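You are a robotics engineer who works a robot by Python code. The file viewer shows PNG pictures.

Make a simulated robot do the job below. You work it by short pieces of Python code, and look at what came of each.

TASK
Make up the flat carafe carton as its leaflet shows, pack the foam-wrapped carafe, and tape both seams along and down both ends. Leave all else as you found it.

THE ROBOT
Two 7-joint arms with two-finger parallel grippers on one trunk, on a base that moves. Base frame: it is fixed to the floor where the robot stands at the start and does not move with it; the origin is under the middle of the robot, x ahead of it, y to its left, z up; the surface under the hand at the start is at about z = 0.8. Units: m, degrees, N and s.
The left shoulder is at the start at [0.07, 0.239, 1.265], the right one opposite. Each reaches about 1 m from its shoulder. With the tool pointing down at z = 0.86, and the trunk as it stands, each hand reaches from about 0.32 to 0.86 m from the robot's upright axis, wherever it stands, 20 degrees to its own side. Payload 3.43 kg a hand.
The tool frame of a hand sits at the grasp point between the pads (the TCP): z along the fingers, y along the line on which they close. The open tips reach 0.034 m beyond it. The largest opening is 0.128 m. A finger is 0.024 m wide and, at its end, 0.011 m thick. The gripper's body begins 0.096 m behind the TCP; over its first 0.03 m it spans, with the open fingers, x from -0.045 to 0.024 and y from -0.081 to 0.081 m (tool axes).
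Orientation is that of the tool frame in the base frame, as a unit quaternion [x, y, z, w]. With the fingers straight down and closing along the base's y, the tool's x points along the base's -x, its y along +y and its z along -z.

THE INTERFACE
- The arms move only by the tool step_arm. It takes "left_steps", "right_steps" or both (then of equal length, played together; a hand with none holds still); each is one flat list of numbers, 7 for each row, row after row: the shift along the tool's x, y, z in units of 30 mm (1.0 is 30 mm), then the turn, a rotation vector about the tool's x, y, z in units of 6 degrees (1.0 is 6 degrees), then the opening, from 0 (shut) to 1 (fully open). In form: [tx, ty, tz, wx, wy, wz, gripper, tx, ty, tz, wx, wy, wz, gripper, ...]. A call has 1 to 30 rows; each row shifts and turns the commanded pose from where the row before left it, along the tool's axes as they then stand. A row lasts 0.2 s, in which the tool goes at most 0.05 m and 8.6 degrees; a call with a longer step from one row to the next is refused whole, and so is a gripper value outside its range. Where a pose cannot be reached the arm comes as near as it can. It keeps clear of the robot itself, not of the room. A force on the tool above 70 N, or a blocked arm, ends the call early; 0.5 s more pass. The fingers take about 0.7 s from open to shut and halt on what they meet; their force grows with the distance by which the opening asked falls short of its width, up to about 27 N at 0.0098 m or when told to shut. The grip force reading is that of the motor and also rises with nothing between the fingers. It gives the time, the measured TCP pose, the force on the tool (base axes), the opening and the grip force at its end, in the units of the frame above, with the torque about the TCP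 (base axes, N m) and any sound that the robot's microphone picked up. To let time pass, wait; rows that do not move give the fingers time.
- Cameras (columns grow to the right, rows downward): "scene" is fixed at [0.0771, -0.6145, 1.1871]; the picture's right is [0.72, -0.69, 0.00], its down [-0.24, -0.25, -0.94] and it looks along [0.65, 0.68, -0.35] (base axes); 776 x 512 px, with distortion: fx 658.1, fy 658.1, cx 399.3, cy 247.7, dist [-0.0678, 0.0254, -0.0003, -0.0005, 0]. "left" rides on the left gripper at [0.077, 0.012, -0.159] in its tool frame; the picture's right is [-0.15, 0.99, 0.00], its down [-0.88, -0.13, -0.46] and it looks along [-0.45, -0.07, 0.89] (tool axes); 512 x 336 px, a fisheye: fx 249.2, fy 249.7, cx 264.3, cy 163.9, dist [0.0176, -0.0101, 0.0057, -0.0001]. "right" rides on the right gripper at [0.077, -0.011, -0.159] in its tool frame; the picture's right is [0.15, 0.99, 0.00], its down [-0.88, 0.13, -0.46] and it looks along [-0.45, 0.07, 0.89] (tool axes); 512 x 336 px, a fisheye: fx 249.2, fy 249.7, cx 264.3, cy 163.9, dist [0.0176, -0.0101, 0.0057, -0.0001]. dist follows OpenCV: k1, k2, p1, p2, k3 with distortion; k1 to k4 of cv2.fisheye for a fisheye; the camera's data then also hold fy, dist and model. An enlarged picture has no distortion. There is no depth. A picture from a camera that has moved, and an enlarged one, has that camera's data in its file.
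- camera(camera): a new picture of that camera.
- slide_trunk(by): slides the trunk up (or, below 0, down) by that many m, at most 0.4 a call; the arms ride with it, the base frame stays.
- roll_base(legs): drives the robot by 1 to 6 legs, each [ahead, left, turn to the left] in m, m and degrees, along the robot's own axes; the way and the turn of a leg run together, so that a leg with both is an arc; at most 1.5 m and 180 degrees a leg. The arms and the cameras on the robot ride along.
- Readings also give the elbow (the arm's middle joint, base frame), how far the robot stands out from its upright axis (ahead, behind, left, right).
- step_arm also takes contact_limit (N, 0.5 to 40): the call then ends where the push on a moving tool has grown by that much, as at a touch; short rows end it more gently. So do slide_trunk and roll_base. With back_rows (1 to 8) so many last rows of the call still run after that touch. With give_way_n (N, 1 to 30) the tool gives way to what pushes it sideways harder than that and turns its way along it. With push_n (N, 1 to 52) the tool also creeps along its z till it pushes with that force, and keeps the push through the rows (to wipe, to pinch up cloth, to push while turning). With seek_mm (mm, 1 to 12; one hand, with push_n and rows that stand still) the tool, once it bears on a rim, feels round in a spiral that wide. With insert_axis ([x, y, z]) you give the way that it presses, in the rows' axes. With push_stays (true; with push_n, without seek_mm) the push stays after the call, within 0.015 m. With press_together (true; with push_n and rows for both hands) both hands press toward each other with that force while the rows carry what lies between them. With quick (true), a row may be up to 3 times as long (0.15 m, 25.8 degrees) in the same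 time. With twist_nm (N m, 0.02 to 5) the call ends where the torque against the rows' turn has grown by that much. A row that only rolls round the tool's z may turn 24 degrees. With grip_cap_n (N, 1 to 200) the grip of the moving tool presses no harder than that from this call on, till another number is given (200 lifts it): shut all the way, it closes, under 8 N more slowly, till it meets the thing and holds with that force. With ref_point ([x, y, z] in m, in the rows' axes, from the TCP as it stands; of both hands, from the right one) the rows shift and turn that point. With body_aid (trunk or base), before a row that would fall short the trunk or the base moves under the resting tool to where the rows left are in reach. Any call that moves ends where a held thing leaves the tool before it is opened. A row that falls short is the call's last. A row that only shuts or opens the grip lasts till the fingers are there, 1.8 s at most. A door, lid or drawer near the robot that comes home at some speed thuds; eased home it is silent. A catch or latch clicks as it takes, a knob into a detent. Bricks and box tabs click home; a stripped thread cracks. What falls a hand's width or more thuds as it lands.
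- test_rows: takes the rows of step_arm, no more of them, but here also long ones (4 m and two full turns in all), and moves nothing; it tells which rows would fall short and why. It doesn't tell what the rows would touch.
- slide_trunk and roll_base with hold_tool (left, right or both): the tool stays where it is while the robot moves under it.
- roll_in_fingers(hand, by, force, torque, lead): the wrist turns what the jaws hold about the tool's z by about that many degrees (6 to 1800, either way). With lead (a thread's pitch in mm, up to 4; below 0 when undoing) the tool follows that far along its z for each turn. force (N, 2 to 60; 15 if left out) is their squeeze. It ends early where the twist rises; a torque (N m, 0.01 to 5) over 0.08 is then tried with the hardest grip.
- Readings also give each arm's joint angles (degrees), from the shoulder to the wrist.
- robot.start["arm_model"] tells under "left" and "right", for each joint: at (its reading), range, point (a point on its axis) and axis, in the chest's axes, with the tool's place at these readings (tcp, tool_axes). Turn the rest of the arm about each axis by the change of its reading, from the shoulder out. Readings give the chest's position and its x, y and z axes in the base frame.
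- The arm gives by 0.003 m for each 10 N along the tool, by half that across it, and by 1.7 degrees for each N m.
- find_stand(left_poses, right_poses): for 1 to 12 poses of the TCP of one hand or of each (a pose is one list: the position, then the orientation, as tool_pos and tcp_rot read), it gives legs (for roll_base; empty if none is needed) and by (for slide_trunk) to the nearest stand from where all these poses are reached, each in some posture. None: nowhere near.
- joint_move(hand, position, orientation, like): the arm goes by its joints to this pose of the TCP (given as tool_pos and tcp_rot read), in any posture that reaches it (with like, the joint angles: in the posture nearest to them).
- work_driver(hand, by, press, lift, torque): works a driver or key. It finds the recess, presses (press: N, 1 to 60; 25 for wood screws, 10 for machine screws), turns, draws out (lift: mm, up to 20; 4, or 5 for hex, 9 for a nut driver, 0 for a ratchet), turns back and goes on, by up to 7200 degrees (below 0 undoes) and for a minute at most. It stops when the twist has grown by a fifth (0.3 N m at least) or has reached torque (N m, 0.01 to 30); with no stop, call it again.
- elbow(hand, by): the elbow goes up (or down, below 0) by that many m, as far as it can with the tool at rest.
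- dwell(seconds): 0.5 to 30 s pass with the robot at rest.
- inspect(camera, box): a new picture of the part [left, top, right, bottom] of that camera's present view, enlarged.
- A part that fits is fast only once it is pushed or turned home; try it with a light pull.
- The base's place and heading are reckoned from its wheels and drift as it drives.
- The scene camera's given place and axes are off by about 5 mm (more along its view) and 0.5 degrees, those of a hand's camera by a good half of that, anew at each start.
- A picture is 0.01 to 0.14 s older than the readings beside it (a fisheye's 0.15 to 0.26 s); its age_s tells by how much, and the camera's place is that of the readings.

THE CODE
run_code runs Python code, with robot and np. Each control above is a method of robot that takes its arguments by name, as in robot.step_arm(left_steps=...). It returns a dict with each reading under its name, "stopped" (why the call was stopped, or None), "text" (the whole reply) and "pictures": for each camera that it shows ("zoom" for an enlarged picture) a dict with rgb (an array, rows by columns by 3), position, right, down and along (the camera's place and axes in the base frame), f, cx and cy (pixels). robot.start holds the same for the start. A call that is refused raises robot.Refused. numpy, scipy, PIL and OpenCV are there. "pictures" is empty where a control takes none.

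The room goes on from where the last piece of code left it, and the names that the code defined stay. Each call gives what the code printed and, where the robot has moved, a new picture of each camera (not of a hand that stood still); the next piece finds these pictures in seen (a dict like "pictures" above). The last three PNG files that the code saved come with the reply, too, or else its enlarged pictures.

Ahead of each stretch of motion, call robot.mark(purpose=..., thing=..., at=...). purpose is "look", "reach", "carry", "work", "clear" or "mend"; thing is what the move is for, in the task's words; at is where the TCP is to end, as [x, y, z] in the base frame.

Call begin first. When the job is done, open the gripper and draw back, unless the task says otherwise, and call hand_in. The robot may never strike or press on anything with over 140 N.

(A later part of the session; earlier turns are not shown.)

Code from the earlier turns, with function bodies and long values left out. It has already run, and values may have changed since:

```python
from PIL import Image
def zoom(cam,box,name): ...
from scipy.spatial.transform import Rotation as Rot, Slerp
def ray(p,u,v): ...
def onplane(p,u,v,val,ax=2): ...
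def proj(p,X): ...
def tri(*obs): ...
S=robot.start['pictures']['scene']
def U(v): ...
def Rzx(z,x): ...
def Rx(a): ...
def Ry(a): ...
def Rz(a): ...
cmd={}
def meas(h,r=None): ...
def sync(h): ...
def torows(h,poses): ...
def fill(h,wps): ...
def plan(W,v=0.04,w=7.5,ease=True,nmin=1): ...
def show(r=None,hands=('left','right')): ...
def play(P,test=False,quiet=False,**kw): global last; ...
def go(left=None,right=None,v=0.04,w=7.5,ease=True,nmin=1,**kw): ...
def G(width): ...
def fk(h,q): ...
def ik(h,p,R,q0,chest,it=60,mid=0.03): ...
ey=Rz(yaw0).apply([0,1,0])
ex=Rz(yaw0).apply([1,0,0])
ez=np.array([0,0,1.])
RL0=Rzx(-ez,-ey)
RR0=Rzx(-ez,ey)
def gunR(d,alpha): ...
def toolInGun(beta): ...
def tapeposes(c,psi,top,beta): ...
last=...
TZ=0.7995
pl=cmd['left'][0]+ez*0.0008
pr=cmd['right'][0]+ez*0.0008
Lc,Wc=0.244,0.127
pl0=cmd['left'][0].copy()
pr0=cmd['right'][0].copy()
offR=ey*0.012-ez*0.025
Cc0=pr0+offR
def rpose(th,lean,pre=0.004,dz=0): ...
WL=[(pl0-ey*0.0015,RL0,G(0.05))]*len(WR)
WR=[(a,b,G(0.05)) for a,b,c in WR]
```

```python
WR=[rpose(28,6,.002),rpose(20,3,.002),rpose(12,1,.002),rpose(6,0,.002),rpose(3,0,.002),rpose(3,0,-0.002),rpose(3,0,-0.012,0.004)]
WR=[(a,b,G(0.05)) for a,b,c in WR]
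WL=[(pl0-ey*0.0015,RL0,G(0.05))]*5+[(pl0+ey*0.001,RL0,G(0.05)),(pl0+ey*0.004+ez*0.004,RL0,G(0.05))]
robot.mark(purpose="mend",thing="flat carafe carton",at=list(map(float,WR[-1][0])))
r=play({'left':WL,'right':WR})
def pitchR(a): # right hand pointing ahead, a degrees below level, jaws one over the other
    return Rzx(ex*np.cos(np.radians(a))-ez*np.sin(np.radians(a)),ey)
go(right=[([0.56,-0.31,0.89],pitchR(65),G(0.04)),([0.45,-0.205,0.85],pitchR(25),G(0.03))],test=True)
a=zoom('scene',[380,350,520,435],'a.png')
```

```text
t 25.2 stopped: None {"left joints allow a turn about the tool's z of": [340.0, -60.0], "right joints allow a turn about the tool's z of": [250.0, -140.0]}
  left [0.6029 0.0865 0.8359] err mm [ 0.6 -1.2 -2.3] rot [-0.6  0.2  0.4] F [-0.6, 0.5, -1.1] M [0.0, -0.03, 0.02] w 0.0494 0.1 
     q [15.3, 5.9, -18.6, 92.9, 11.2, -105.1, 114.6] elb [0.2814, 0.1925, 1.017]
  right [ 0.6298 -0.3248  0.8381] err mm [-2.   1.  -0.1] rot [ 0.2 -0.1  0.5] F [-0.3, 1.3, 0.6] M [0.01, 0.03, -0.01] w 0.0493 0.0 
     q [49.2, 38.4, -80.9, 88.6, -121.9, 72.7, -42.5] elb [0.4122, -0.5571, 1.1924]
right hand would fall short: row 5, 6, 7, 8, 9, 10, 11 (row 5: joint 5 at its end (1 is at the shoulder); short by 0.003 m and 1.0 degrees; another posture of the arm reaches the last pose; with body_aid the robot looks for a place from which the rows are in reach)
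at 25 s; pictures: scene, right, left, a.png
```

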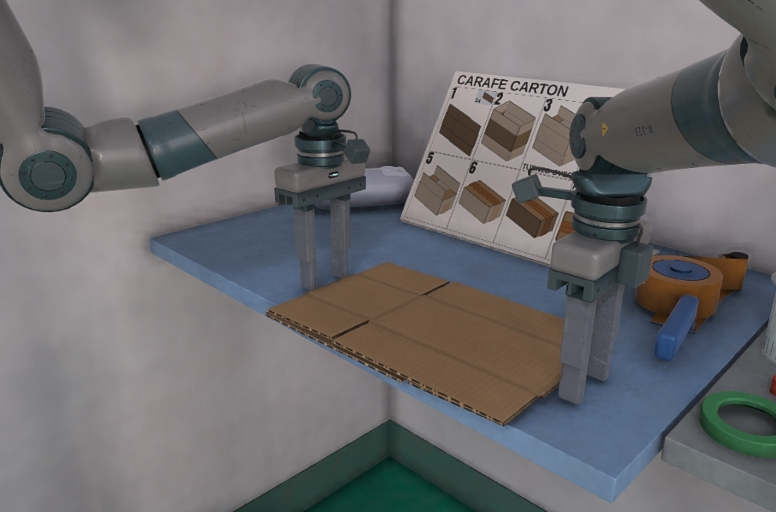

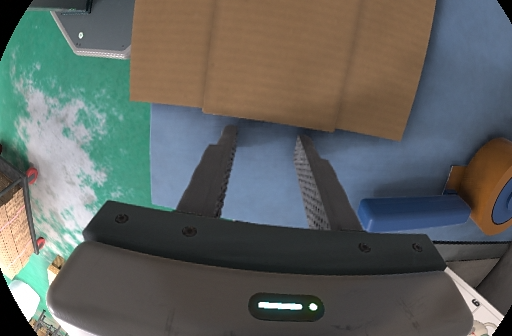

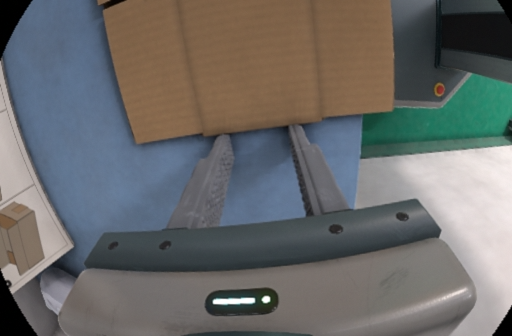

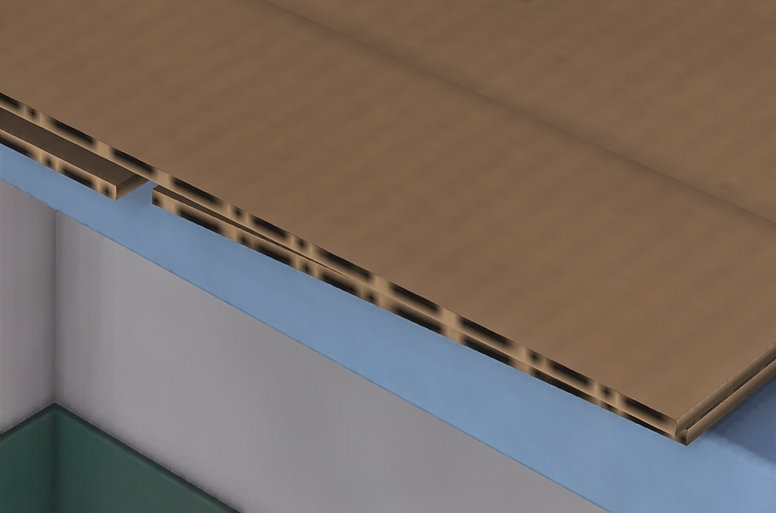

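```python
ch=np.array(last['chest position']); q0=np.array(last['right_joint angles'])
def pitchR(a,s=1):
    return Rzx(ex*np.cos(np.radians(a))-ez*np.sin(np.radians(a)),ey*s)
for s,q7 in ((1,100),(-1,-80)):
  for q3,q2 in ((-20,5),(-55,20)):
    q=[-20,q2,q3,105,0,-25,q7]; print(s,q3)
    for i,(p,R) in enumerate([([0.45,-0.205,0.86],pitchR(25,s)),([0.5,-0.19,0.82],pitchR(25,s)),([0.56,-0.05,0.93],pitchR(0,s)),([0.56,0.02,0.91],pitchR(0,s)),([0.6,-0.1,1.0],Rz(45)*pitchR(45,s)),([0.68,-0.16,0.96],Rz(86)*pitchR(90,s)),([0.68,-0.04,0.96],Rz(-94)*pitchR(90,s))]):
        q,e,el=ik('right',p,R,q,ch,mid=0.0); print('  ',np.round(q),round(e,3),el)
        if i==0: print('     path',np.round([fk('right',q0+(q-q0)*t)[0]+ch for t in np.linspace(0,1,6)],2).tolist())
print(onplane(a,153,187,0.803),onplane(a,685,430,0.805),onplane(a,677,421,0.8095),onplane(a,116,186,0.803))
print(onplane(seen['right'],131,101,0.8095),onplane(seen['right'],402,140,0.8095),onplane(seen['left'],393,111,0.8085),onplane(seen['left'],136,143,0.8085))
```

```text
1 -20
   [-36.  -7. -10. 113. -18. -14.  98.] 0.0 [-0.0845 -0.2628  1.0569]
     path [[0.63, -0.32, 0.84], [0.52, -0.08, 0.86], [0.49, 0.05, 0.98], [0.53, 0.03, 1.04], [0.55, -0.09, 0.99], [0.45, -0.21, 0.86]]
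   [-28.  -9.  -8. 103. -19. -11.  98.] 0.0 [-0.03   -0.2459  1.0314]
   [-23. -23. -11.  92. -10.  17.  73.] 0.012 [ 0.0143 -0.1445  1.0469]
   [-19. -23. -19.  80.  17.  26.  46.] 0.01 [ 0.0439 -0.1403  1.0403]
   [  3. -14.  -4. 121.  19. -92.  48.] 0.0 [ 0.1939 -0.2144  1.0066]
   [  34.    1.  -28.   86.   18. -115.   30.] 0.002 [ 0.4014 -0.3126  1.0801]
   [  56.    5.  -71.   75.   53.  -94. -118.] 0.0 [ 0.5013 -0.327   1.1899]
1 -55
   [-36.  -4. -12. 113. -28. -15. 109.] 0.0 [-0.0828 -0.2792  1.0538]
     path [[0.63, -0.32, 0.84], [0.53, -0.09, 0.86], [0.49, 0.04, 0.96], [0.53, 0.03, 1.03], [0.54, -0.08, 0.98], [0.45, -0.2, 0.86]]
   [-28.  -7. -10. 103. -29. -12. 109.] 0.0 [-0.0289 -0.2594  1.0287]
   [-23. -23. -11.  92. -12.  17.  75.] 0.016 [ 0.0137 -0.1448  1.047 ]
   [-19. -23. -19.  80.  17.  26.  47.] 0.011 [ 0.0437 -0.1404  1.0403]
   [  3. -13.  -4. 121.  19. -92.  48.] 0.0 [ 0.194  -0.2159  1.0063]
   [  34.    1.  -28.   86.   18. -115.   30.] 0.002 [ 0.4015 -0.313   1.0803]
   [  56.    5.  -71.   75.   54.  -94. -118.] 0.0 [ 0.5014 -0.327   1.1901]
-1 -20
   [-36.  -7. -10. 113. -18. -14. -82.] 0.0 [-0.0845 -0.2629  1.0569]
     path [[0.63, -0.32, 0.84], [0.52, -0.08, 0.86], [0.49, 0.05, 0.98], [0.53, 0.03, 1.04], [0.55, -0.09, 0.99], [0.45, -0.2, 0.86]]
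   [-28.  -9.  -8. 103. -19. -11. -82.] 0.0 [-0.03   -0.246   1.0314]
   [ -23.  -23.  -11.   92.  -10.   17. -107.] 0.012 [ 0.0143 -0.1445  1.0469]
   [ -19.  -23.  -19.   80.   17.   26. -134.] 0.01 [ 0.0439 -0.1403  1.0403]
   [   3.  -14.   -4.  120.   19.  -92. -132.] 0.0 [ 0.194  -0.2148  1.0065]
   [  34.    1.  -28.   86.   18. -115. -150.] 0.002 [ 0.4014 -0.3126  1.0802]
   [  83.    4. -116.   76.   89.  -62. -172.] 0.601 [ 0.5628 -0.317   1.3521]
-1 -55
   [-36.  -4. -12. 113. -28. -15. -71.] 0.0 [-0.0828 -0.2793  1.0538]
     path [[0.63, -0.32, 0.84], [0.53, -0.09, 0.86], [0.49, 0.04, 0.96], [0.53, 0.03, 1.03], [0.54, -0.08, 0.98], [0.45, -0.2, 0.86]]
   [-28.  -7. -10. 103. -29. -12. -71.] 0.0 [-0.0289 -0.2595  1.0287]
   [ -23.  -23.  -11.   92.  -12.   17. -105.] 0.016 [ 0.0137 -0.1448  1.047 ]
   [ -19.  -23.  -19.   80.   17.   26. -133.] 0.011 [ 0.0437 -0.1404  1.0403]
   [   3.  -13.   -4.  120.   19.  -92. -132.] 0.0 [ 0.1941 -0.2163  1.0062]
   [  34.    1.  -28.   86.   18. -115. -150.] 0.002 [ 0.4016 -0.313   1.0803]
   [  83.    4. -116.   76.   89.  -62. -172.] 0.601 [ 0.5628 -0.317   1.3521]
[ 0.5132 -0.1721  0.803 ] [ 0.5228 -0.2961  0.805 ] [ 0.5186 -0.2973  0.8095] [ 0.5081 -0.1668  0.803 ]
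[ 0.5132 -0.311   0.8095] [ 0.7485 -0.2915  0.8095] [0.4903 0.061  0.8085] [0.7158 0.0761 0.8085]
at 25 s; pictures: none, as the robot has not moved
```

```python
sync('left');sync('right')
def tipto(P,R,off): return np.array(P)-R.apply(off)
E0=np.array([0.5057,-0.205,0.808])   # top flap's edge
Hh=E0+ex*0.064                        # its crease
RH=pitchR(70); wH=0.07
offH=np.array([0,-wH/2,0.034])
hook0=tipto(E0-ex*0.008-ez*0.005,RH,offH)
WR=[([0.615,-0.315,0.87],pitchR(85),G(wH)),(hook0+ez*0.03,RH,G(wH)),(hook0,RH,G(wH))]
pin=Hh-RH.apply([0,0,1])*0.047
WT=WR+[(pin,RH,0)]+[(pin+ey*Wc*(1-np.cos(t))+ez*Wc*np.sin(t),RH,0) for t in np.radians([30,60,90,120])]
go(right=WT,test=True)
print(hook0,pin)
```

```text
every row is in reach
[ 0.5189 -0.204   0.8469] [ 0.5535 -0.2013  0.8522]
at 25 s; pictures: scene
```

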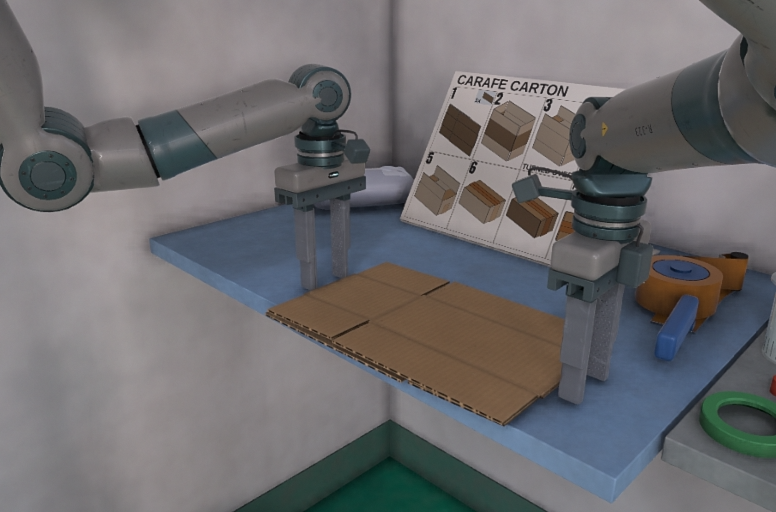

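```python
A1=np.array([0.603,0.072,0.8035])
hl=A1-ey*0.033; hl[2]=0.848
WL=[(cmd['left'][0]+ez*0.018,RL0,G(0.06)),(hl+ez*0.006,RL0,G(0.06)),(hl,RL0,G(0.06))]
robot.mark(purpose="reach",thing="carton's top long flap",at=list(map(float,hook0)))
go(WL,WR)
robot.mark(purpose="work",thing="flat carafe carton",at=list(map(float,hl-ez*0.006)))
r=go(left=[(hl-ez*0.009,RL0,None)],nmin=3)
a=zoom('scene',[370,335,490,415],'a.png'); b=zoom('right',[170,80,290,180],'b.png')
```

```text
t 27.4 stopped: None {"left joints allow a turn about the tool's z of": [340.0, -50.0], "right joints allow a turn about the tool's z of": [190.0, -210.0]}
  left [0.6037 0.0391 0.8505] err mm [-1.8  0.   2.5] rot [-0.1 -0.2 -0.2] F [0.7, -0.5, 0.5] M [-0.01, 0.0, -0.02] w 0.0596 0.1 
     q [16.6, 1.7, -21.1, 92.4, 7.8, -106.9, 116.7] elb [0.2915, 0.1625, 1.0187]
  right [ 0.52   -0.205   0.8472] err mm [ 1.1 -1.   0.3] rot [-0.1  0.1 -0.3] F [0.7, 0.7, 0.6] M [0.04, 0.03, 0.04] w 0.0702 0.1 
     q [37.5, 34.7, -86.4, 114.9, -160.1, 80.3, -10.1] elb [0.3657, -0.5336, 1.1264]
t 28.3 stopped: None {"left joints allow a turn about the tool's z of": [340.0, -50.0]}
  left [0.6039 0.0396 0.8421] err mm [-1.6  0.5  3.1] rot [-0.2 -0.2 -0.2] F [0.6, -0.4, 5.5] M [-0.1, 0.1, -0.03] w 0.0596 0.0 
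     q [16.5, 1.6, -21.0, 91.1, 7.7, -105.6, 116.4] elb [0.2915, 0.1625, 1.0187]
  right [ 0.5197 -0.2053  0.8474] err mm [ 0.8 -1.3  0.5] rot [-0.1  0.1 -0.3] F [0.0, -0.9, -1.2] M [-0.01, 0.01, 0.01] w 0.0702 0.1 
     q [37.5, 34.7, -86.4, 114.9, -160.1, 80.3, -10.2] elb [0.3657, -0.5336, 1.1264]
at 28 s; pictures: scene, right, left, a.png, b.png
```

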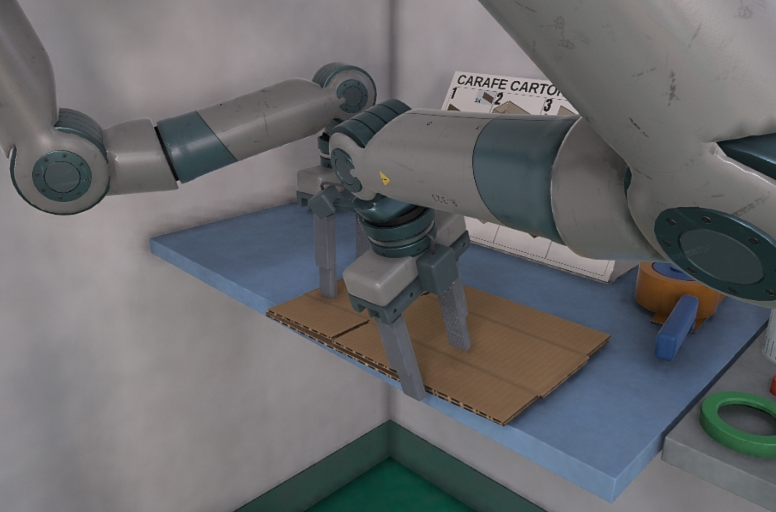

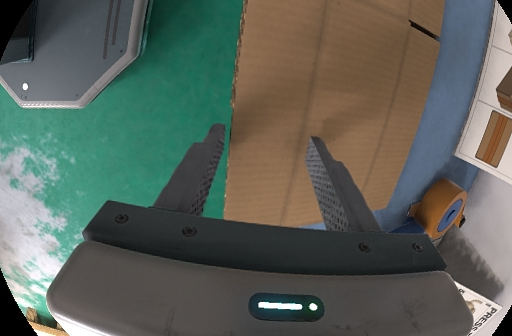

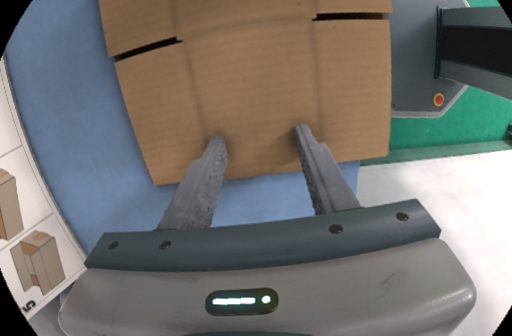

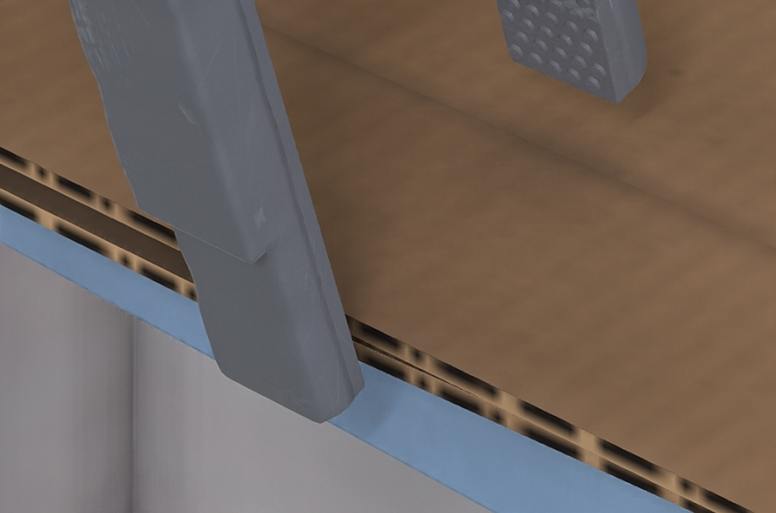

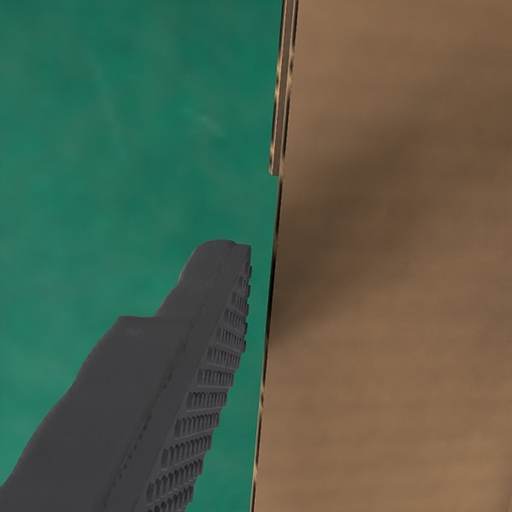

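```python
def hookp(phi,pre):
    t=np.radians(phi); rad=0.064-pre
    return tipto(Hh-ex*rad*np.cos(t)+ez*rad*np.sin(t)-ez*0.005,RH,offH)
WR=[(hookp(p,q_),RH,G(wH)) for p,q_ in [(0,-0.004),(0,0.0),(1,0.002),(6,0.002),(14,0.003),(24,0.004),(35,0.006)]]
WL=[(hl-ez*0.011,RL0,G(0.06))]*len(WR)
robot.mark(purpose="work",thing="carton's top long flap",at=list(map(float,WR[-1][0])))
r=play({'left':WL,'right':WR})
a=zoom('scene',[330,290,540,430],'a.png')
```

```text
t 30.1 stopped: None {"left joints allow a turn about the tool's z of": [340.0, -50.0], "right joints allow a turn about the tool's z of": [200.0, -210.0]}
  left [0.6073 0.0383 0.8429] err mm [ 1.8 -0.8  5.9] rot [-0.4 -0.3  0.1] F [1.5, -0.5, 7.8] M [-0.12, 0.09, 0.1] w 0.0592 0.0 
     q [16.7, 1.5, -20.9, 90.9, 7.7, -105.4, 116.5] elb [0.2917, 0.1614, 1.0166]
  right [ 0.5439 -0.2021  0.8805] err mm [0.6 0.  0.3] rot [-0.1  0.1 -0.3] F [-0.3, 0.3, -0.4] M [-0.02, -0.01, 0.0] w 0.0702 0.0 
     q [41.0, 34.7, -84.3, 116.4, -155.4, 82.9, -11.8] elb [0.3855, -0.535, 1.1427]
at 30 s; pictures: scene, right, a.png
```

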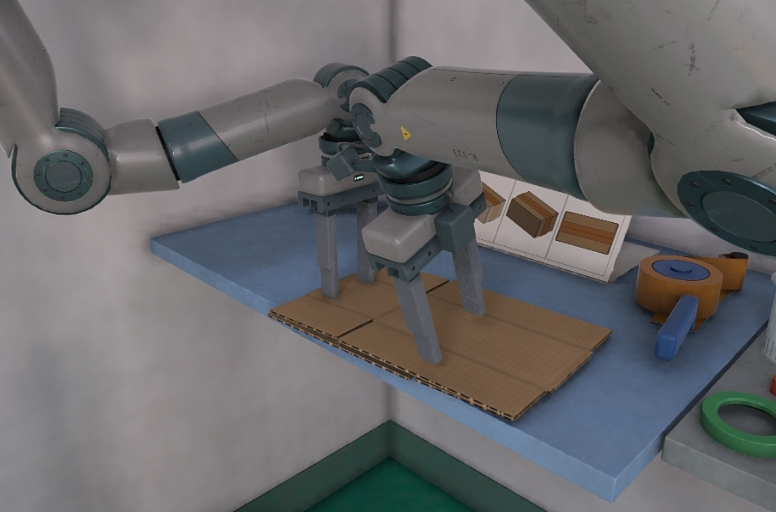

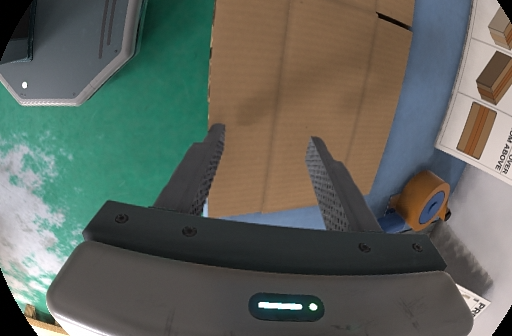

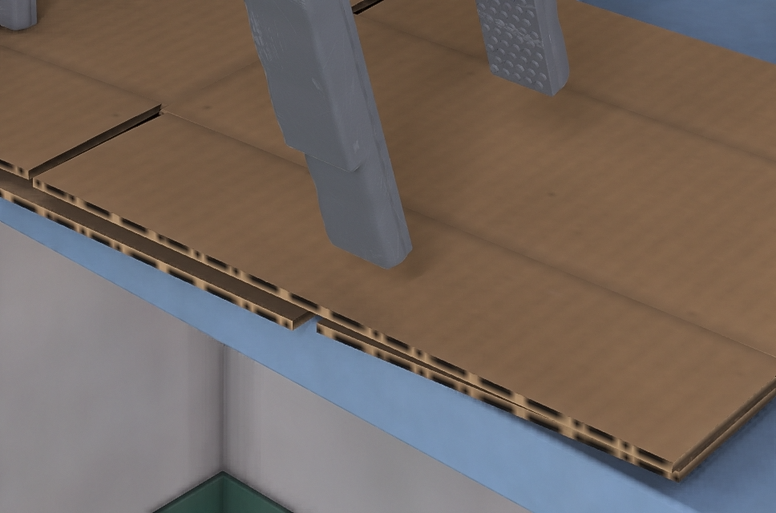

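```python
b=zoom('right',[160,0,300,220],'b.png')
c=zoom('right',[190,0,450,230],'c.png')
```

```text
at 30 s; pictures: b.png, c.png
```

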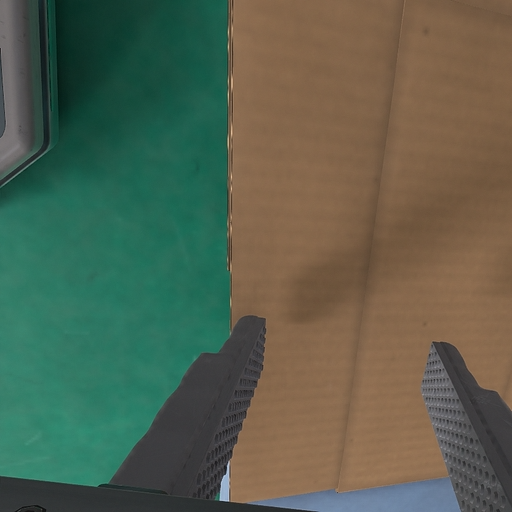

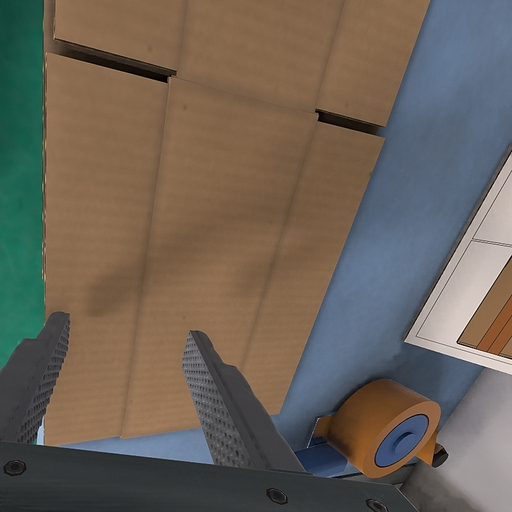

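```python
for uv in [(232,10),(232,150),(232,270),(232,310),(232,502),(228,270),(339,491),(372,240),(403,10)]: print(uv,onplane(b,*uv,0.8085))
print('tip check',proj(b,[meas('right')[0]+meas('right')[1].apply([0.012,-0.0351,0.034]),meas('right')[0]+meas('right')[1].apply([0.012,0.0351,0.034])]))
print('table edge',onplane(b,220,495,TZ))
for uv in [(48,53),(170,77),(318,115),(384,139)]: print(uv,onplane(c,*uv,0.809))
```

```text
(232, 10) [ 0.5016 -0.0924  0.8085]
(232, 150) [ 0.5067 -0.1366  0.8085]
(232, 270) [ 0.5121 -0.1839  0.8085]
(232, 310) [ 0.5142 -0.2022  0.8085]
(232, 502) [ 0.5273 -0.3157  0.8085]
(228, 270) [ 0.5104 -0.1842  0.8085]
(339, 491) [ 0.5929 -0.3118  0.8085]
(372, 240) [ 0.5755 -0.161   0.8085]
(403, 10) [ 0.5658 -0.0741  0.8085]
tip check [[263.5619 309.7591]
 [430.6693 333.427 ]]
table edge [ 0.5219 -0.3176  0.7995]
(48, 53) [ 0.5009 -0.0776  0.809 ]
(170, 77) [ 0.5646 -0.0679  0.809 ]
(318, 115) [ 0.6707 -0.0564  0.809 ]
(384, 139) [ 0.7362 -0.053   0.809 ]
at 30 s; pictures: none, as the robot has not moved
```

```python
yaw0=6.5
ey=Rz(yaw0).apply([0,1,0]); ex=Rz(yaw0).apply([1,0,0])
RL0=Rzx(-ez,-ey); RR0=Rzx(-ez,ey)
def leanL(a): return Rot.from_rotvec(-ex*np.radians(a))*RL0
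E0=np.array([0.5145,-0.208,0.807]); Hh=E0+ex*0.064
RH=pitchR(71)
def hookp(phi,pre,low=0.0062):
    t=np.radians(phi); rad=0.064-pre
    return tipto(Hh-ex*rad*np.cos(t)+ez*rad*np.sin(t)-ez*low,RH,offH)
hl=tipto([0.615,-0.095,0.808],leanL(30),[-0.012,0,0.034])
WL=[(cmd['left'][0]+ez*0.02,RL0,G(0.07)),(hl+ez*0.012,leanL(30),G(0.07)),(hl-ez*0.008,leanL(30),G(0.07))]
h0=hookp(0,-0.005)
WR=[(h0+ez*0.025-ex*0.003,RH,G(wH)),(h0+ez*0.008-ex*0.002,RH,G(wH)),(h0,RH,G(wH))]
robot.mark(purpose="mend",thing="carton's top long flap",at=list(map(float,h0)))
go(WL,WR,nmin=8)
r=go(right=[(hookp(0,0.005),RH,None)],v=0.0012,ease=False,contact_limit=3)
a=zoom('scene',[370,335,490,415],'a.png'); b=zoom('right',[190,95,270,165],'b.png')
```

```text
t 33.0 stopped: None {"left joints allow a turn about the tool's z of": [330.0, -10.0], "right joints allow a turn about the tool's z of": [200.0, -210.0]}
  left [ 0.613  -0.0874  0.8465] err mm [-1.3  1.  11.1] rot [-0.6 -0.  -0.5] F [-4.2, 1.3, 23.8] M [-0.1, 0.36, 0.0] w 0.0705 0.5 
     q [13.6, -6.4, -11.8, 86.8, 25.5, -90.5, 111.7] elb [0.2723, 0.1078, 1.0182]
  right [ 0.5327 -0.2075  0.8439] err mm [ 1.3 -1.4 -0.4] rot [ 0.2  0.  -0.3] F [0.0, -0.9, -0.5] M [-0.01, 0.01, -0.02] w 0.0702 0.0 
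     q [38.9, 34.8, -85.9, 112.5, -157.0, 77.8, -13.9] elb [0.3737, -0.5367, 1.136]
t 34.5 stopped: stopped in row 5 (right hand): the force on the tool changed by as much as was asked; the commanded pose now lies on the row's line, as far along as the tool got {"right joints allow a turn about the tool's z of": [210.0, -210.0], 'stopped in row 5 (right hand)': "the force on the tool changed by as much as was asked; the commanded pose now lies on the row's line, as far along as the tool got"}
  left [ 0.6151 -0.0886  0.8487] err mm [ 0.8 -0.2 13.3] rot [-0.7 -0.1 -0.4] F [0.8, -0.2, 2.4] M [-0.02, 0.07, 0.01] w 0.0703 0.1 
     q [13.6, -6.5, -11.7, 87.2, 25.4, -90.8, 111.7] elb [0.2713, 0.1057, 1.0143]
  right [ 0.5371 -0.2073  0.8431] err mm [-4.3 -2.4 -1.2] rot [ 0.2  0.  -0.3] F [0.1, -0.3, 0.1] M [0.02, -0.03, 0.02] w 0.0702 0.1 
     q [39.0, 34.7, -85.8, 112.6, -156.9, 78.0, -13.9] elb [0.3751, -0.5339, 1.1334]
at 34 s; pictures: scene, right, left, a.png, b.png
```

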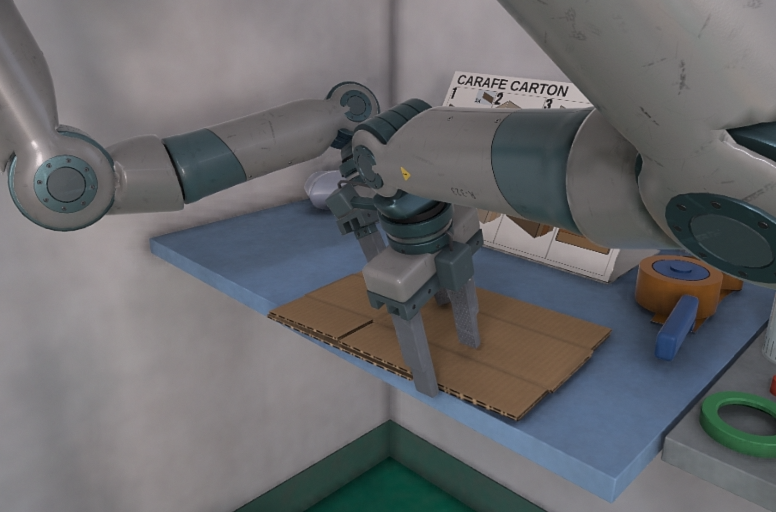

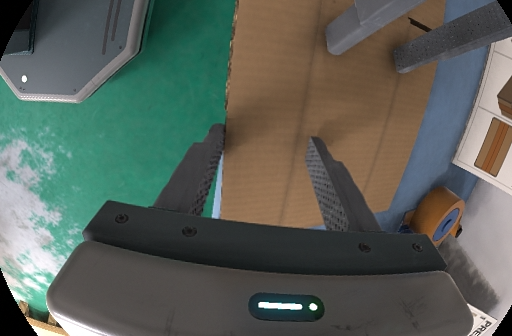

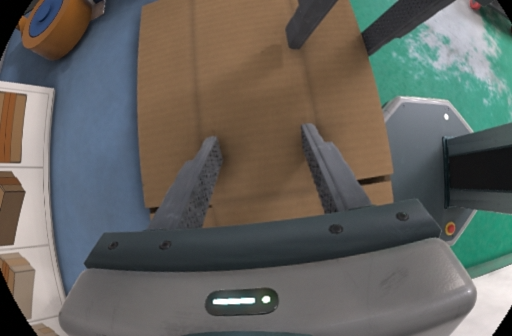

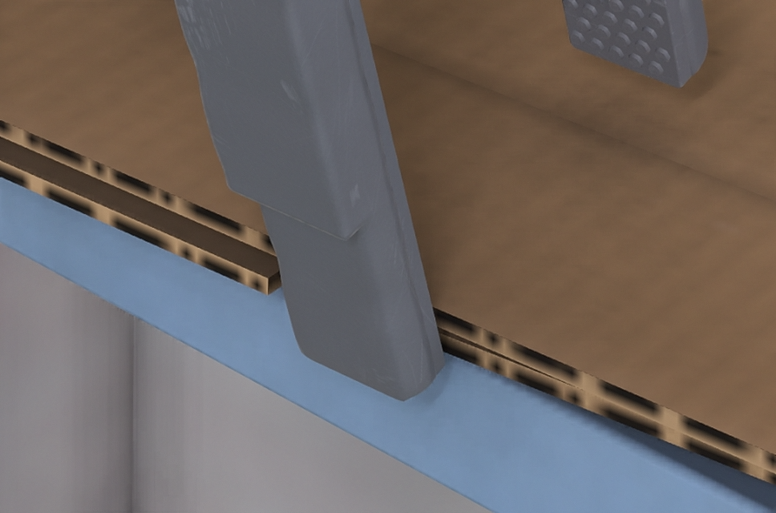

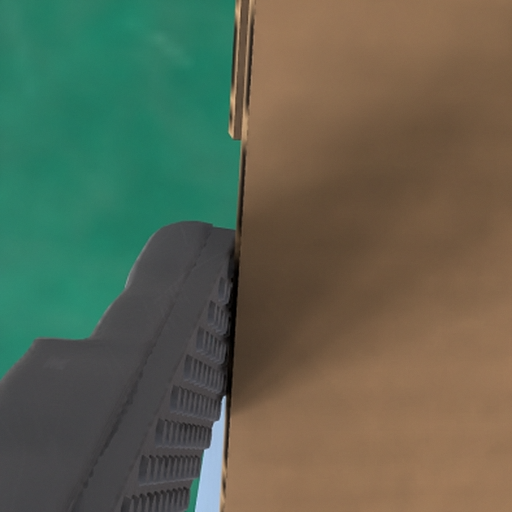

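```python
def play(P,test=False,quiet=False,**kw):
    global last
    N=len(next(iter(P.values())))
    if test:
        k=int(np.ceil(N/30)); idx=list(range(N-1,-1,-k))[::-1]
        r=robot.test_rows(**{h+'_steps':torows(h,[x[i] for i in idx]) for h,x in P.items()}); print(r['text']); return r
    nch=int(np.ceil(N/30)); sz=int(np.ceil(N/nch))
    for i in range(0,N,sz):
        r=robot.step_arm(**{h+'_steps':torows(h,x[i:i+sz]) for h,x in P.items()},**kw)
        last=r
        for h,x in P.items(): cmd[h]=x[i:i+sz][-1]
        if r['stopped']: break
    if not quiet or r['stopped']: show(r)
    if r['stopped']:
        sync('left');sync('right')
    elif 'push_n' in kw or 'give_way_n' in kw:
        for h in P: sync(h)
    return r
def show(r=None,hands=('left','right')):
    r=r or last
    print('t',r['time_s'],{k:v for k,v in r.items() if k not in robot.start and 'joints allow' not in k}, (r['stopped'] or '')[:90])
    for h in hands:
        p,R=meas(h,r)
        print(' ',h,p,'err mm',np.round((p-cmd[h][0])*1000,1),'rot',np.round(np.degrees((R*cmd[h][1].inv()).as_rotvec()),1),'F',r[h+'_force'],'M',r[h+'_wrist_torque'],'w',r[h+'_grip_width'],r[h+'_gripper_force'],'\n     q',r[h+'_joint angles'],'elb',r[h+'_elbow'])
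sync('left');sync('right')
dh=cmd['right'][0]-hookp(0,0); print(dh)
hl=cmd['left'][0].copy()
WR=[(hookp(p,q_)+dh,RH,G(wH)) for p,q_ in [(0,0.0),(0,0.0015),(1,0.0025),(4,0.0025),(9,0.003),(15,0.0035)]]
WL=[(hl-ez*0.005,cmd['left'][1],G(0.07))]*len(WR)
robot.mark(purpose="work",thing="carton's top long flap",at=list(map(float,WR[-1][0])))
r=play({'left':WL,'right':WR})
a=zoom('scene',[330,290,540,430],'a.png')
```

```text
[ 0.0007 -0.0018 -0.0012]
t 36.2 {} 
  left [ 0.6158 -0.088   0.8462] err mm [0.7 0.6 2.5] rot [ 0.  -0.2  0.3] F [3.1, -0.4, 12.9] M [-0.11, 0.12, 0.12] w 0.0701 0.0 
     q [13.6, -6.5, -11.5, 86.9, 25.6, -90.4, 111.6] elb [0.274, 0.1037, 1.0172]
  right [ 0.5397 -0.2051  0.8578] err mm [-2.9  1.6 -1. ] rot [-0.3  0.1  0.1] F [-4.4, -1.5, -4.0] M [-0.06, 0.02, 0.03] w 0.0711 2.6 
     q [40.1, 34.8, -85.4, 113.9, -155.7, 79.6, -14.6] elb [0.3782, -0.5339, 1.1404]
at 36 s; pictures: scene, right, a.png
```

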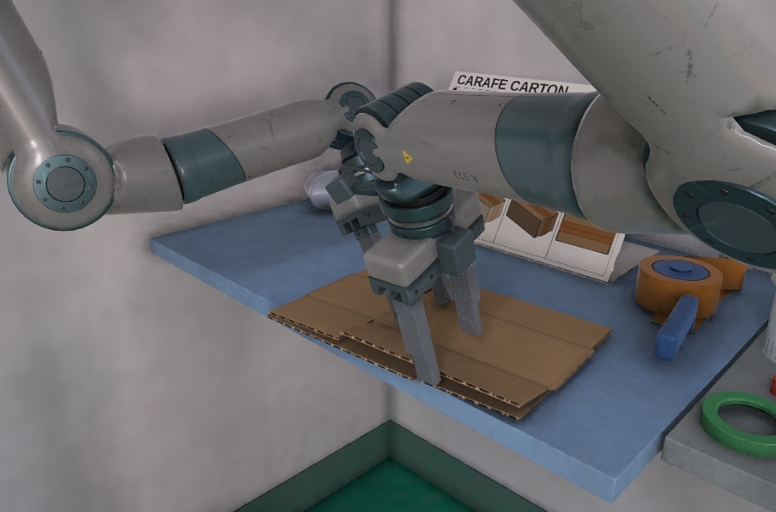

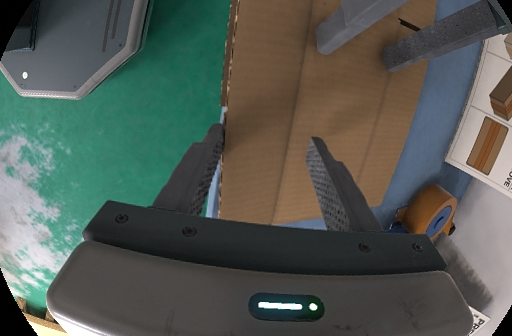

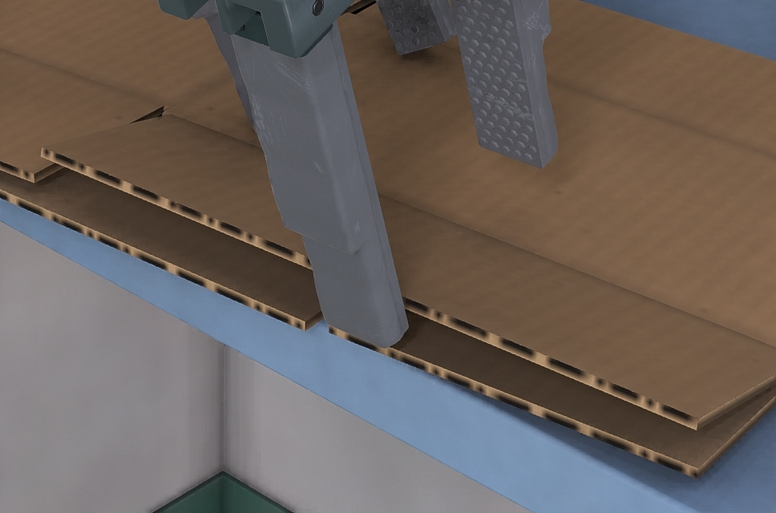

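```python
WR=[(hookp(p,q_)+dh,RH,G(wH)) for p,q_ in [(22,0.0035),(32,0.004),(44,0.005),(56,0.007),(68,0.010),(78,0.014),(84,0.016),(84,0.016),(70,0.016),(58,0.014)]]
robot.mark(purpose="work",thing="carton's top long flap",at=list(map(float,WR[-1][0])))
r=play({'right':WR[:8]})
r=play({'right':WR[8:]})
a=zoom('scene',[330,270,560,430],'a.png')
```

```text
t 38.0 {} 
  left [ 0.6179 -0.0858  0.8475] err mm [2.8 2.8 3.8] rot [ 0.3 -0.2 -0. ] F [7.6, 5.8, 12.2] M [0.06, 0.19, -0.08] w 0.0688 0.0 
     q [13.9, -6.3, -11.5, 86.7, 25.4, -90.6, 111.4] elb [0.2715, 0.1057, 1.0186]
  right [ 0.5919 -0.2035  0.8914] err mm [-3.8 -2.9  0.6] rot [-0.9  0.5  0.4] F [-8.7, -7.1, -0.2] M [-0.25, 0.28, 0.24] w 0.072 4.6 
     q [45.6, 33.3, -82.7, 110.4, -148.4, 80.5, -19.1] elb [0.4108, -0.526, 1.1617]
t 39.3 {} 
  left [ 0.6162 -0.0848  0.8474] err mm [1.1 3.8 3.7] rot [ 0.1 -0.1 -0.1] F [4.6, 4.0, 13.4] M [-0.03, 0.11, -0.01] w 0.0692 0.0 
     q [13.7, -6.4, -11.5, 86.9, 25.5, -90.6, 111.4] elb [0.2706, 0.1067, 1.0164]
  right [ 0.5744 -0.2021  0.8859] err mm [0.  1.  0.4] rot [-0.1 -0.1  0.1] F [0.2, 0.8, 0.8] M [0.0, 0.02, -0.02] w 0.0702 0.0 
     q [43.7, 34.2, -83.1, 112.9, -151.0, 80.6, -16.9] elb [0.3984, -0.5293, 1.1523]
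at 39 s; pictures: scene, right, a.png
```

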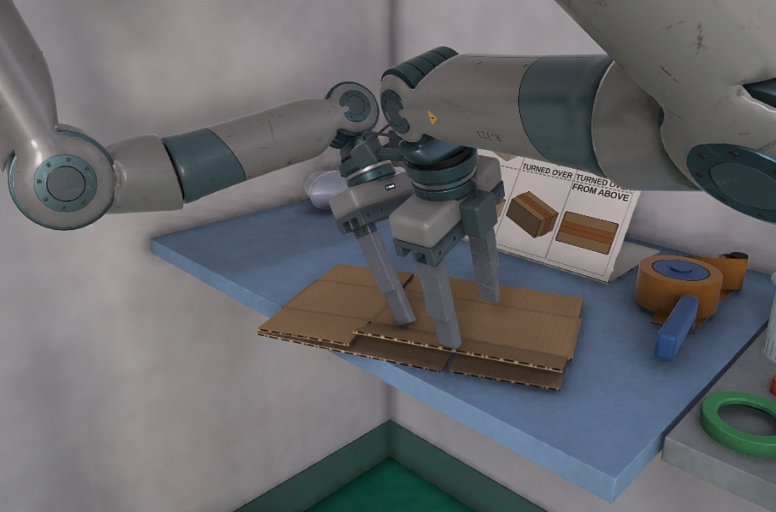

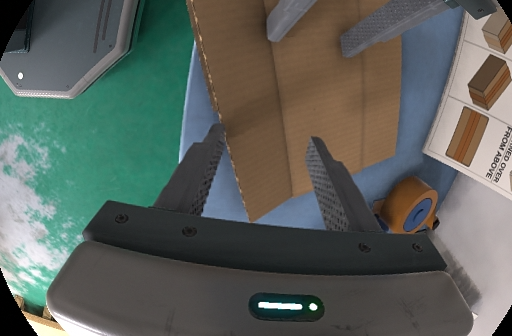

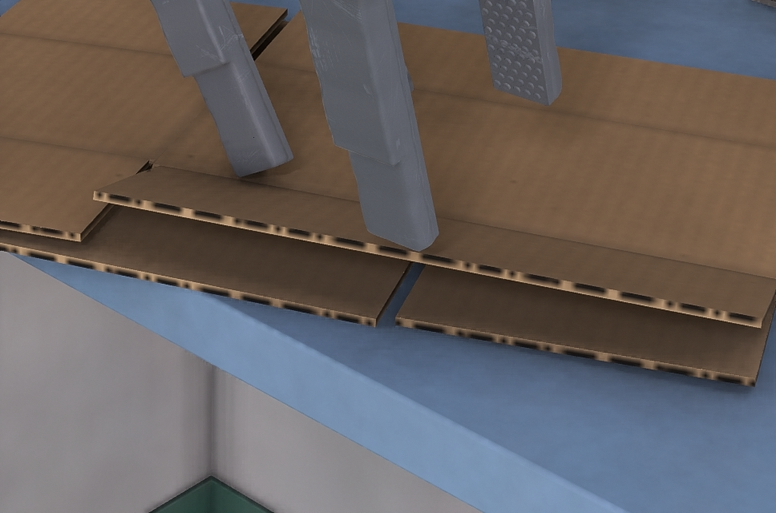

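```python
a=zoom('scene',[250,240,600,410],'a.png')
b=zoom('right',[150,0,420,230],'b.png')
c=zoom('left',[100,0,440,230],'c.png')
```

```text
at 39 s; pictures: a.png, b.png, c.png
```

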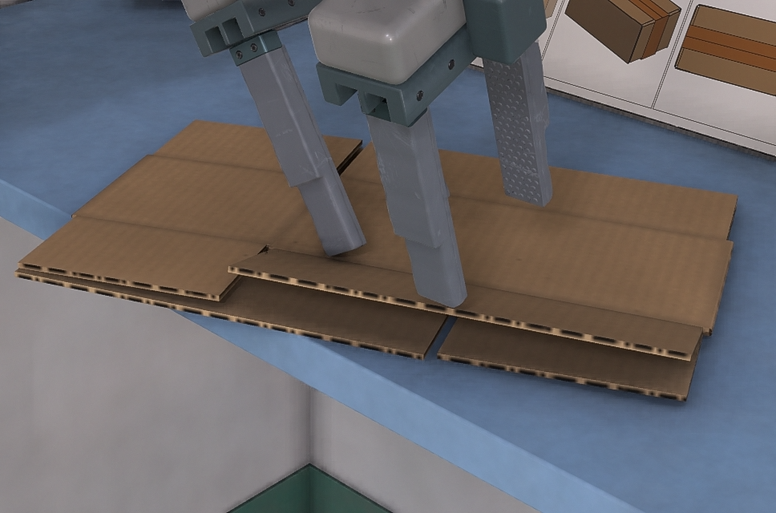

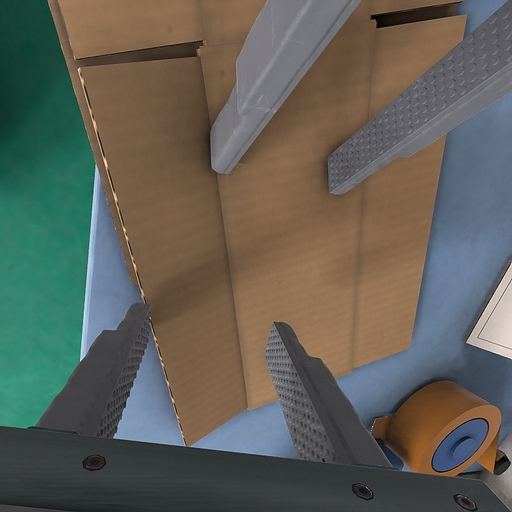

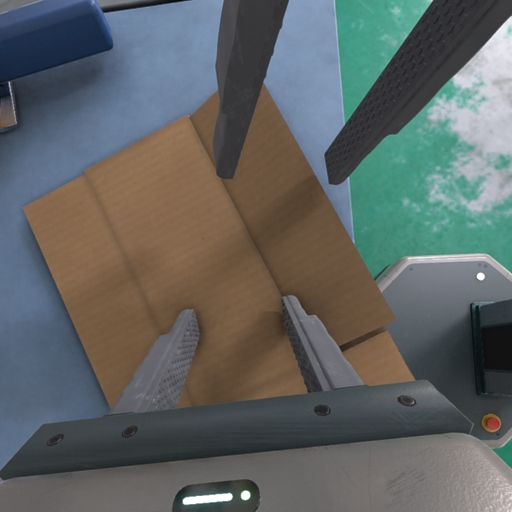

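```python
print('crease C near',tri((b,249,409),(c,190,115)),tri((a,712,329),(b,249,409)))
print('crease C far',tri((b,354,370),(c,85,171)),tri((a,732,241),(b,354,370)))
print('far flap corner',tri((b,411,347),(c,24,209)),tri((a,737,196),(b,411,347)))
print('raised flap left corner',tri((b,82,68),(c,395,321)),tri((a,230,266),(b,82,68)))
print('raised flap right corner',tri((a,689,353),(b,189,445)))
print('B near',onplane(b,200,50,0.812),'B far',onplane(b,373,20,0.812),'bottom slot',onplane(b,137,287,0.803))
print([onplane(a,*uv,0.803) for uv in [(17,271),(423,354),(686,396)]])
print([onplane(a,*uv,0.808) for uv in [(72,215),(150,154)]])
```

```text
crease C near (array([ 0.665 , -0.2875,  0.8075]), [0.0019, 0.0019]) (array([ 0.6604, -0.2834,  0.8172]), [0.0006, 0.0006])
crease C far (array([ 0.7611, -0.2404,  0.8093]), [0.0012, 0.0012]) (array([ 0.7533, -0.2376,  0.8181]), [0.0007, 0.0007])
far flap corner (array([ 0.8246, -0.2121,  0.8041]), [0.0015, 0.0015]) (array([ 0.8061, -0.2083,  0.8195]), [0.0008, 0.0008])
raised flap left corner (array([ 0.5052, -0.0959,  0.8199]), [0.0016, 0.0016]) (array([ 0.5034, -0.0987,  0.8401]), [0.0031, 0.0031])
raised flap right corner (array([ 0.605 , -0.3047,  0.8358]), [0.0, 0.0])
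B near [ 0.5594 -0.0707  0.812 ] B far [ 0.6511 -0.0254  0.812 ] bottom slot [ 0.5514 -0.198   0.803 ]
[array([0.4555, 0.0383, 0.803 ]), array([ 0.5557, -0.1827,  0.803 ]), array([ 0.619 , -0.2972,  0.803 ])]
[array([0.5143, 0.0694, 0.808 ]), array([0.6059, 0.1126, 0.808 ])]
at 39 s; pictures: none, as the robot has not moved
```

```python
from PIL import ImageDraw
def fingers(h):
    p,R=meas(h); w=last[h+'_grip_width']/2; segs=[]
    for s in (-1,1):
        c=[p+R.apply([x,s*y,0.034]) for x,y in [(-.012,w),(.012,w),(.012,w+.011),(-.012,w+.011)]]
        for i in range(4):
            segs.append((c[i],c[(i+1)%4])); segs.append((c[i],c[i]+R.apply([0,0,-0.034])))
    return segs
def overlay(p,segs,name,col=(255,255,0)):
    im=Image.fromarray(p['rgb']); d=ImageDraw.Draw(im)
    for s in segs:
        X=np.linspace(s[0],s[1],8)
        if ((X-p['position'])@p['along']).min()<0.01: continue
        uv=proj(p,X); d.line([tuple(x) for x in uv],fill=col,width=1)
    im.save(name)
z=zoom('scene',[380,270,510,360],'a.png'); overlay(z,fingers('left')+fingers('right'),'a.png')
overlay(b,fingers('left')+fingers('right'),'b.png'); overlay(c,fingers('left')+fingers('right'),'c.png')
```

```text
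at 39 s; pictures: a.png, b.png, c.png
```

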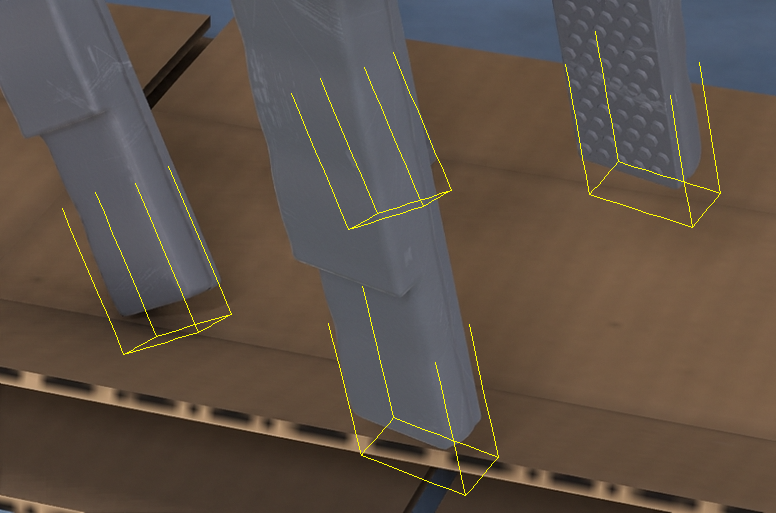

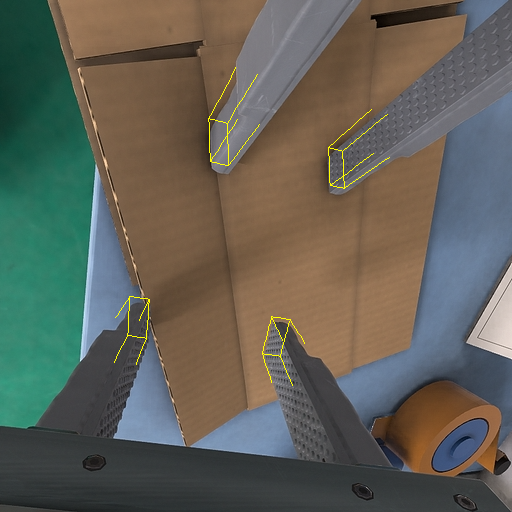

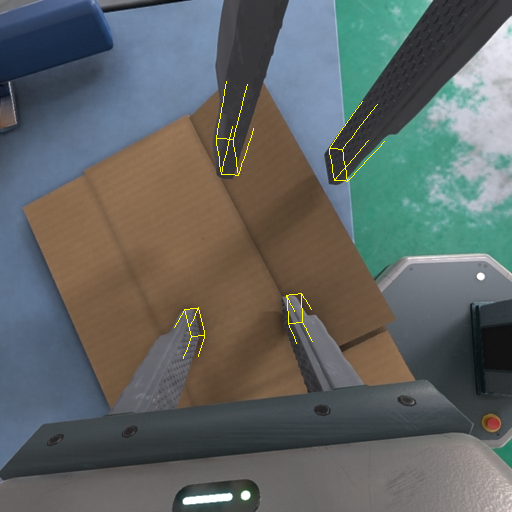

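```python
print(z['f'],b['f'],c['f'])
CORR={'scene':(13/z['f'],36/z['f']),'right':(-2.5/b['f'],-5.5/b['f']),'left':(2.2/c['f'],-1.3/c['f'])}
NAT={'left':([-0.15,0.99,0],[-0.88,-0.13,-0.46]),'right':([0.15,0.99,0],[-0.88,0.13,-0.46])}
def fix(cam,p):
    p=dict(p)
    if cam=='scene': rt,dn=S['right'],S['down']
    else:
        R=meas(cam)[1]; rt,dn=R.apply(NAT[cam][0]),R.apply(NAT[cam][1])
    Q=Rot.from_rotvec(dn*CORR[cam][0]-rt*CORR[cam][1])
    for k in ('right','down','along'): p[k]=Q.apply(p[k])
    return p
def zoom(cam,box,name):
    p=fix(cam,robot.inspect(camera=cam, box=[int(x) for x in box])['pictures']['zoom'])
    Image.fromarray(p['rgb']).save(name); return p
a,b,c=fix('scene',a),fix('right',b),fix('left',c)
print('crease C near',tri((b,249,409),(c,190,115),(a,712,329)))
print('crease C far',tri((b,354,370),(c,85,171),(a,732,241)))
print('far flap corner',tri((b,411,347),(c,24,209),(a,737,196)))
print('raised flap left corner',tri((b,82,68),(c,395,321),(a,230,266)))
print('raised flap right corner',tri((a,689,353),(b,189,445)))
print('B near',onplane(b,200,50,0.811),'B far',onplane(b,373,20,0.811),'bottom slot',onplane(b,137,287,0.803))
print([onplane(a,*uv,0.803) for uv in [(17,271),(423,354),(686,396)]])
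print([onplane(a,*uv,0.808) for uv in [(72,215),(150,154)]])
```

```text
3732.1 354.1 261.4
crease C near (array([ 0.6626, -0.2853,  0.8082]), [0.0017, 0.0009, 0.0017])
crease C far (array([ 0.7584, -0.2389,  0.8081]), [0.0021, 0.0015, 0.0008])
far flap corner (array([ 0.8157, -0.2081,  0.8073]), [0.0012, 0.0009, 0.0003])
raised flap left corner (array([ 0.5052, -0.0952,  0.8291]), [0.0017, 0.0014, 0.0009])
raised flap right corner (array([ 0.6067, -0.3069,  0.8275]), [0.001, 0.001])
B near [ 0.5574 -0.0672  0.811 ] B far [ 0.6493 -0.0217  0.811 ] bottom slot [ 0.5489 -0.1944  0.803 ]
[array([0.4483, 0.022 , 0.803 ]), array([ 0.5473, -0.194 ,  0.803 ]), array([ 0.61  , -0.3065,  0.803 ])]
[array([0.5054, 0.0512, 0.808 ]), array([0.5942, 0.0917, 0.808 ])]
at 39 s; pictures: none, as the robot has not moved
```

```python
yaw0=26
ey=Rz(yaw0).apply([0,1,0]); ex=Rz(yaw0).apply([1,0,0])
Bn=np.array([0.5574,-0.0672,0.0]); Hm=Bn-ey*0.06
def mouth(d,z,pitch,roll=0,w=0.0):
    # lower finger's back tip edge d in front of the crease, at height z
    R=Rot.from_rotvec(-ex*np.radians(roll))*pitchR(pitch)
    return (tipto(Hm-ex*d+ey*0.012+ez*z,R,[0.012,-w/2-0.011,0.034]),R,G(w))
WT=[(cmd['right'][0]-ex*0.03+ez*0.0,Rz(-8)*pitchR(60),G(0.04)),mouth(0.085,0.81,25),mouth(0.04,0.8045,25),mouth(0.04,0.8035,8,12,0.06),mouth(0.04,0.8035,5,26,0.128)]
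go(right=WT,test=True)
ch=np.array(last['chest position']); q=np.array(last['right_joint angles'])
for p,R,g in plan({'right':WT})['right'][::2]:
    q,e,el=ik('right',p,R,q,ch,mid=0.0); print(np.round(q),round(e,3),el)
```

```text
right hand would fall short: row 3, 4, 5, 6, 7, 8, 10, 11, 12, 13 (row 3: joint 5 at its end (1 is at the shoulder); short by 0.004 m and 2.0 degrees; another posture of the arm reaches the last pose; with body_aid the robot looks for a place from which the rows are in reach)
[  43.   36.  -84.  113. -153.   78.  -18.] 0.0 [ 0.391  -0.5405  1.1566]
[  40.   41.  -88.  119. -164.   70.  -20.] 0.013 [ 0.3608 -0.5748  1.1606]
[ -12.   20.  -27.  121. -164.   58.  -75.] 0.091 [ 0.0847 -0.4559  1.0182]
[ -25.    6.  -13.  113. -164.   31. -109.] 0.0 [-0.0158 -0.3504  1.0212]
[ -21.    7.  -18.  103. -160.   18. -112.] 0.0 [ 0.017  -0.3561  1.0107]
[ -20.    9.  -23.   98. -161.    1. -116.] 0.0 [ 0.0229 -0.3704  1.0106]
[ -20.    9.  -25.   96. -164.  -10. -123.] 0.0 [ 0.0209 -0.3734  1.0116]
[ -21.    8.  -26.   98. -164.  -11. -134.] 0.0 [ 0.0105 -0.3602  1.013 ]
at 39 s; pictures: scene
```

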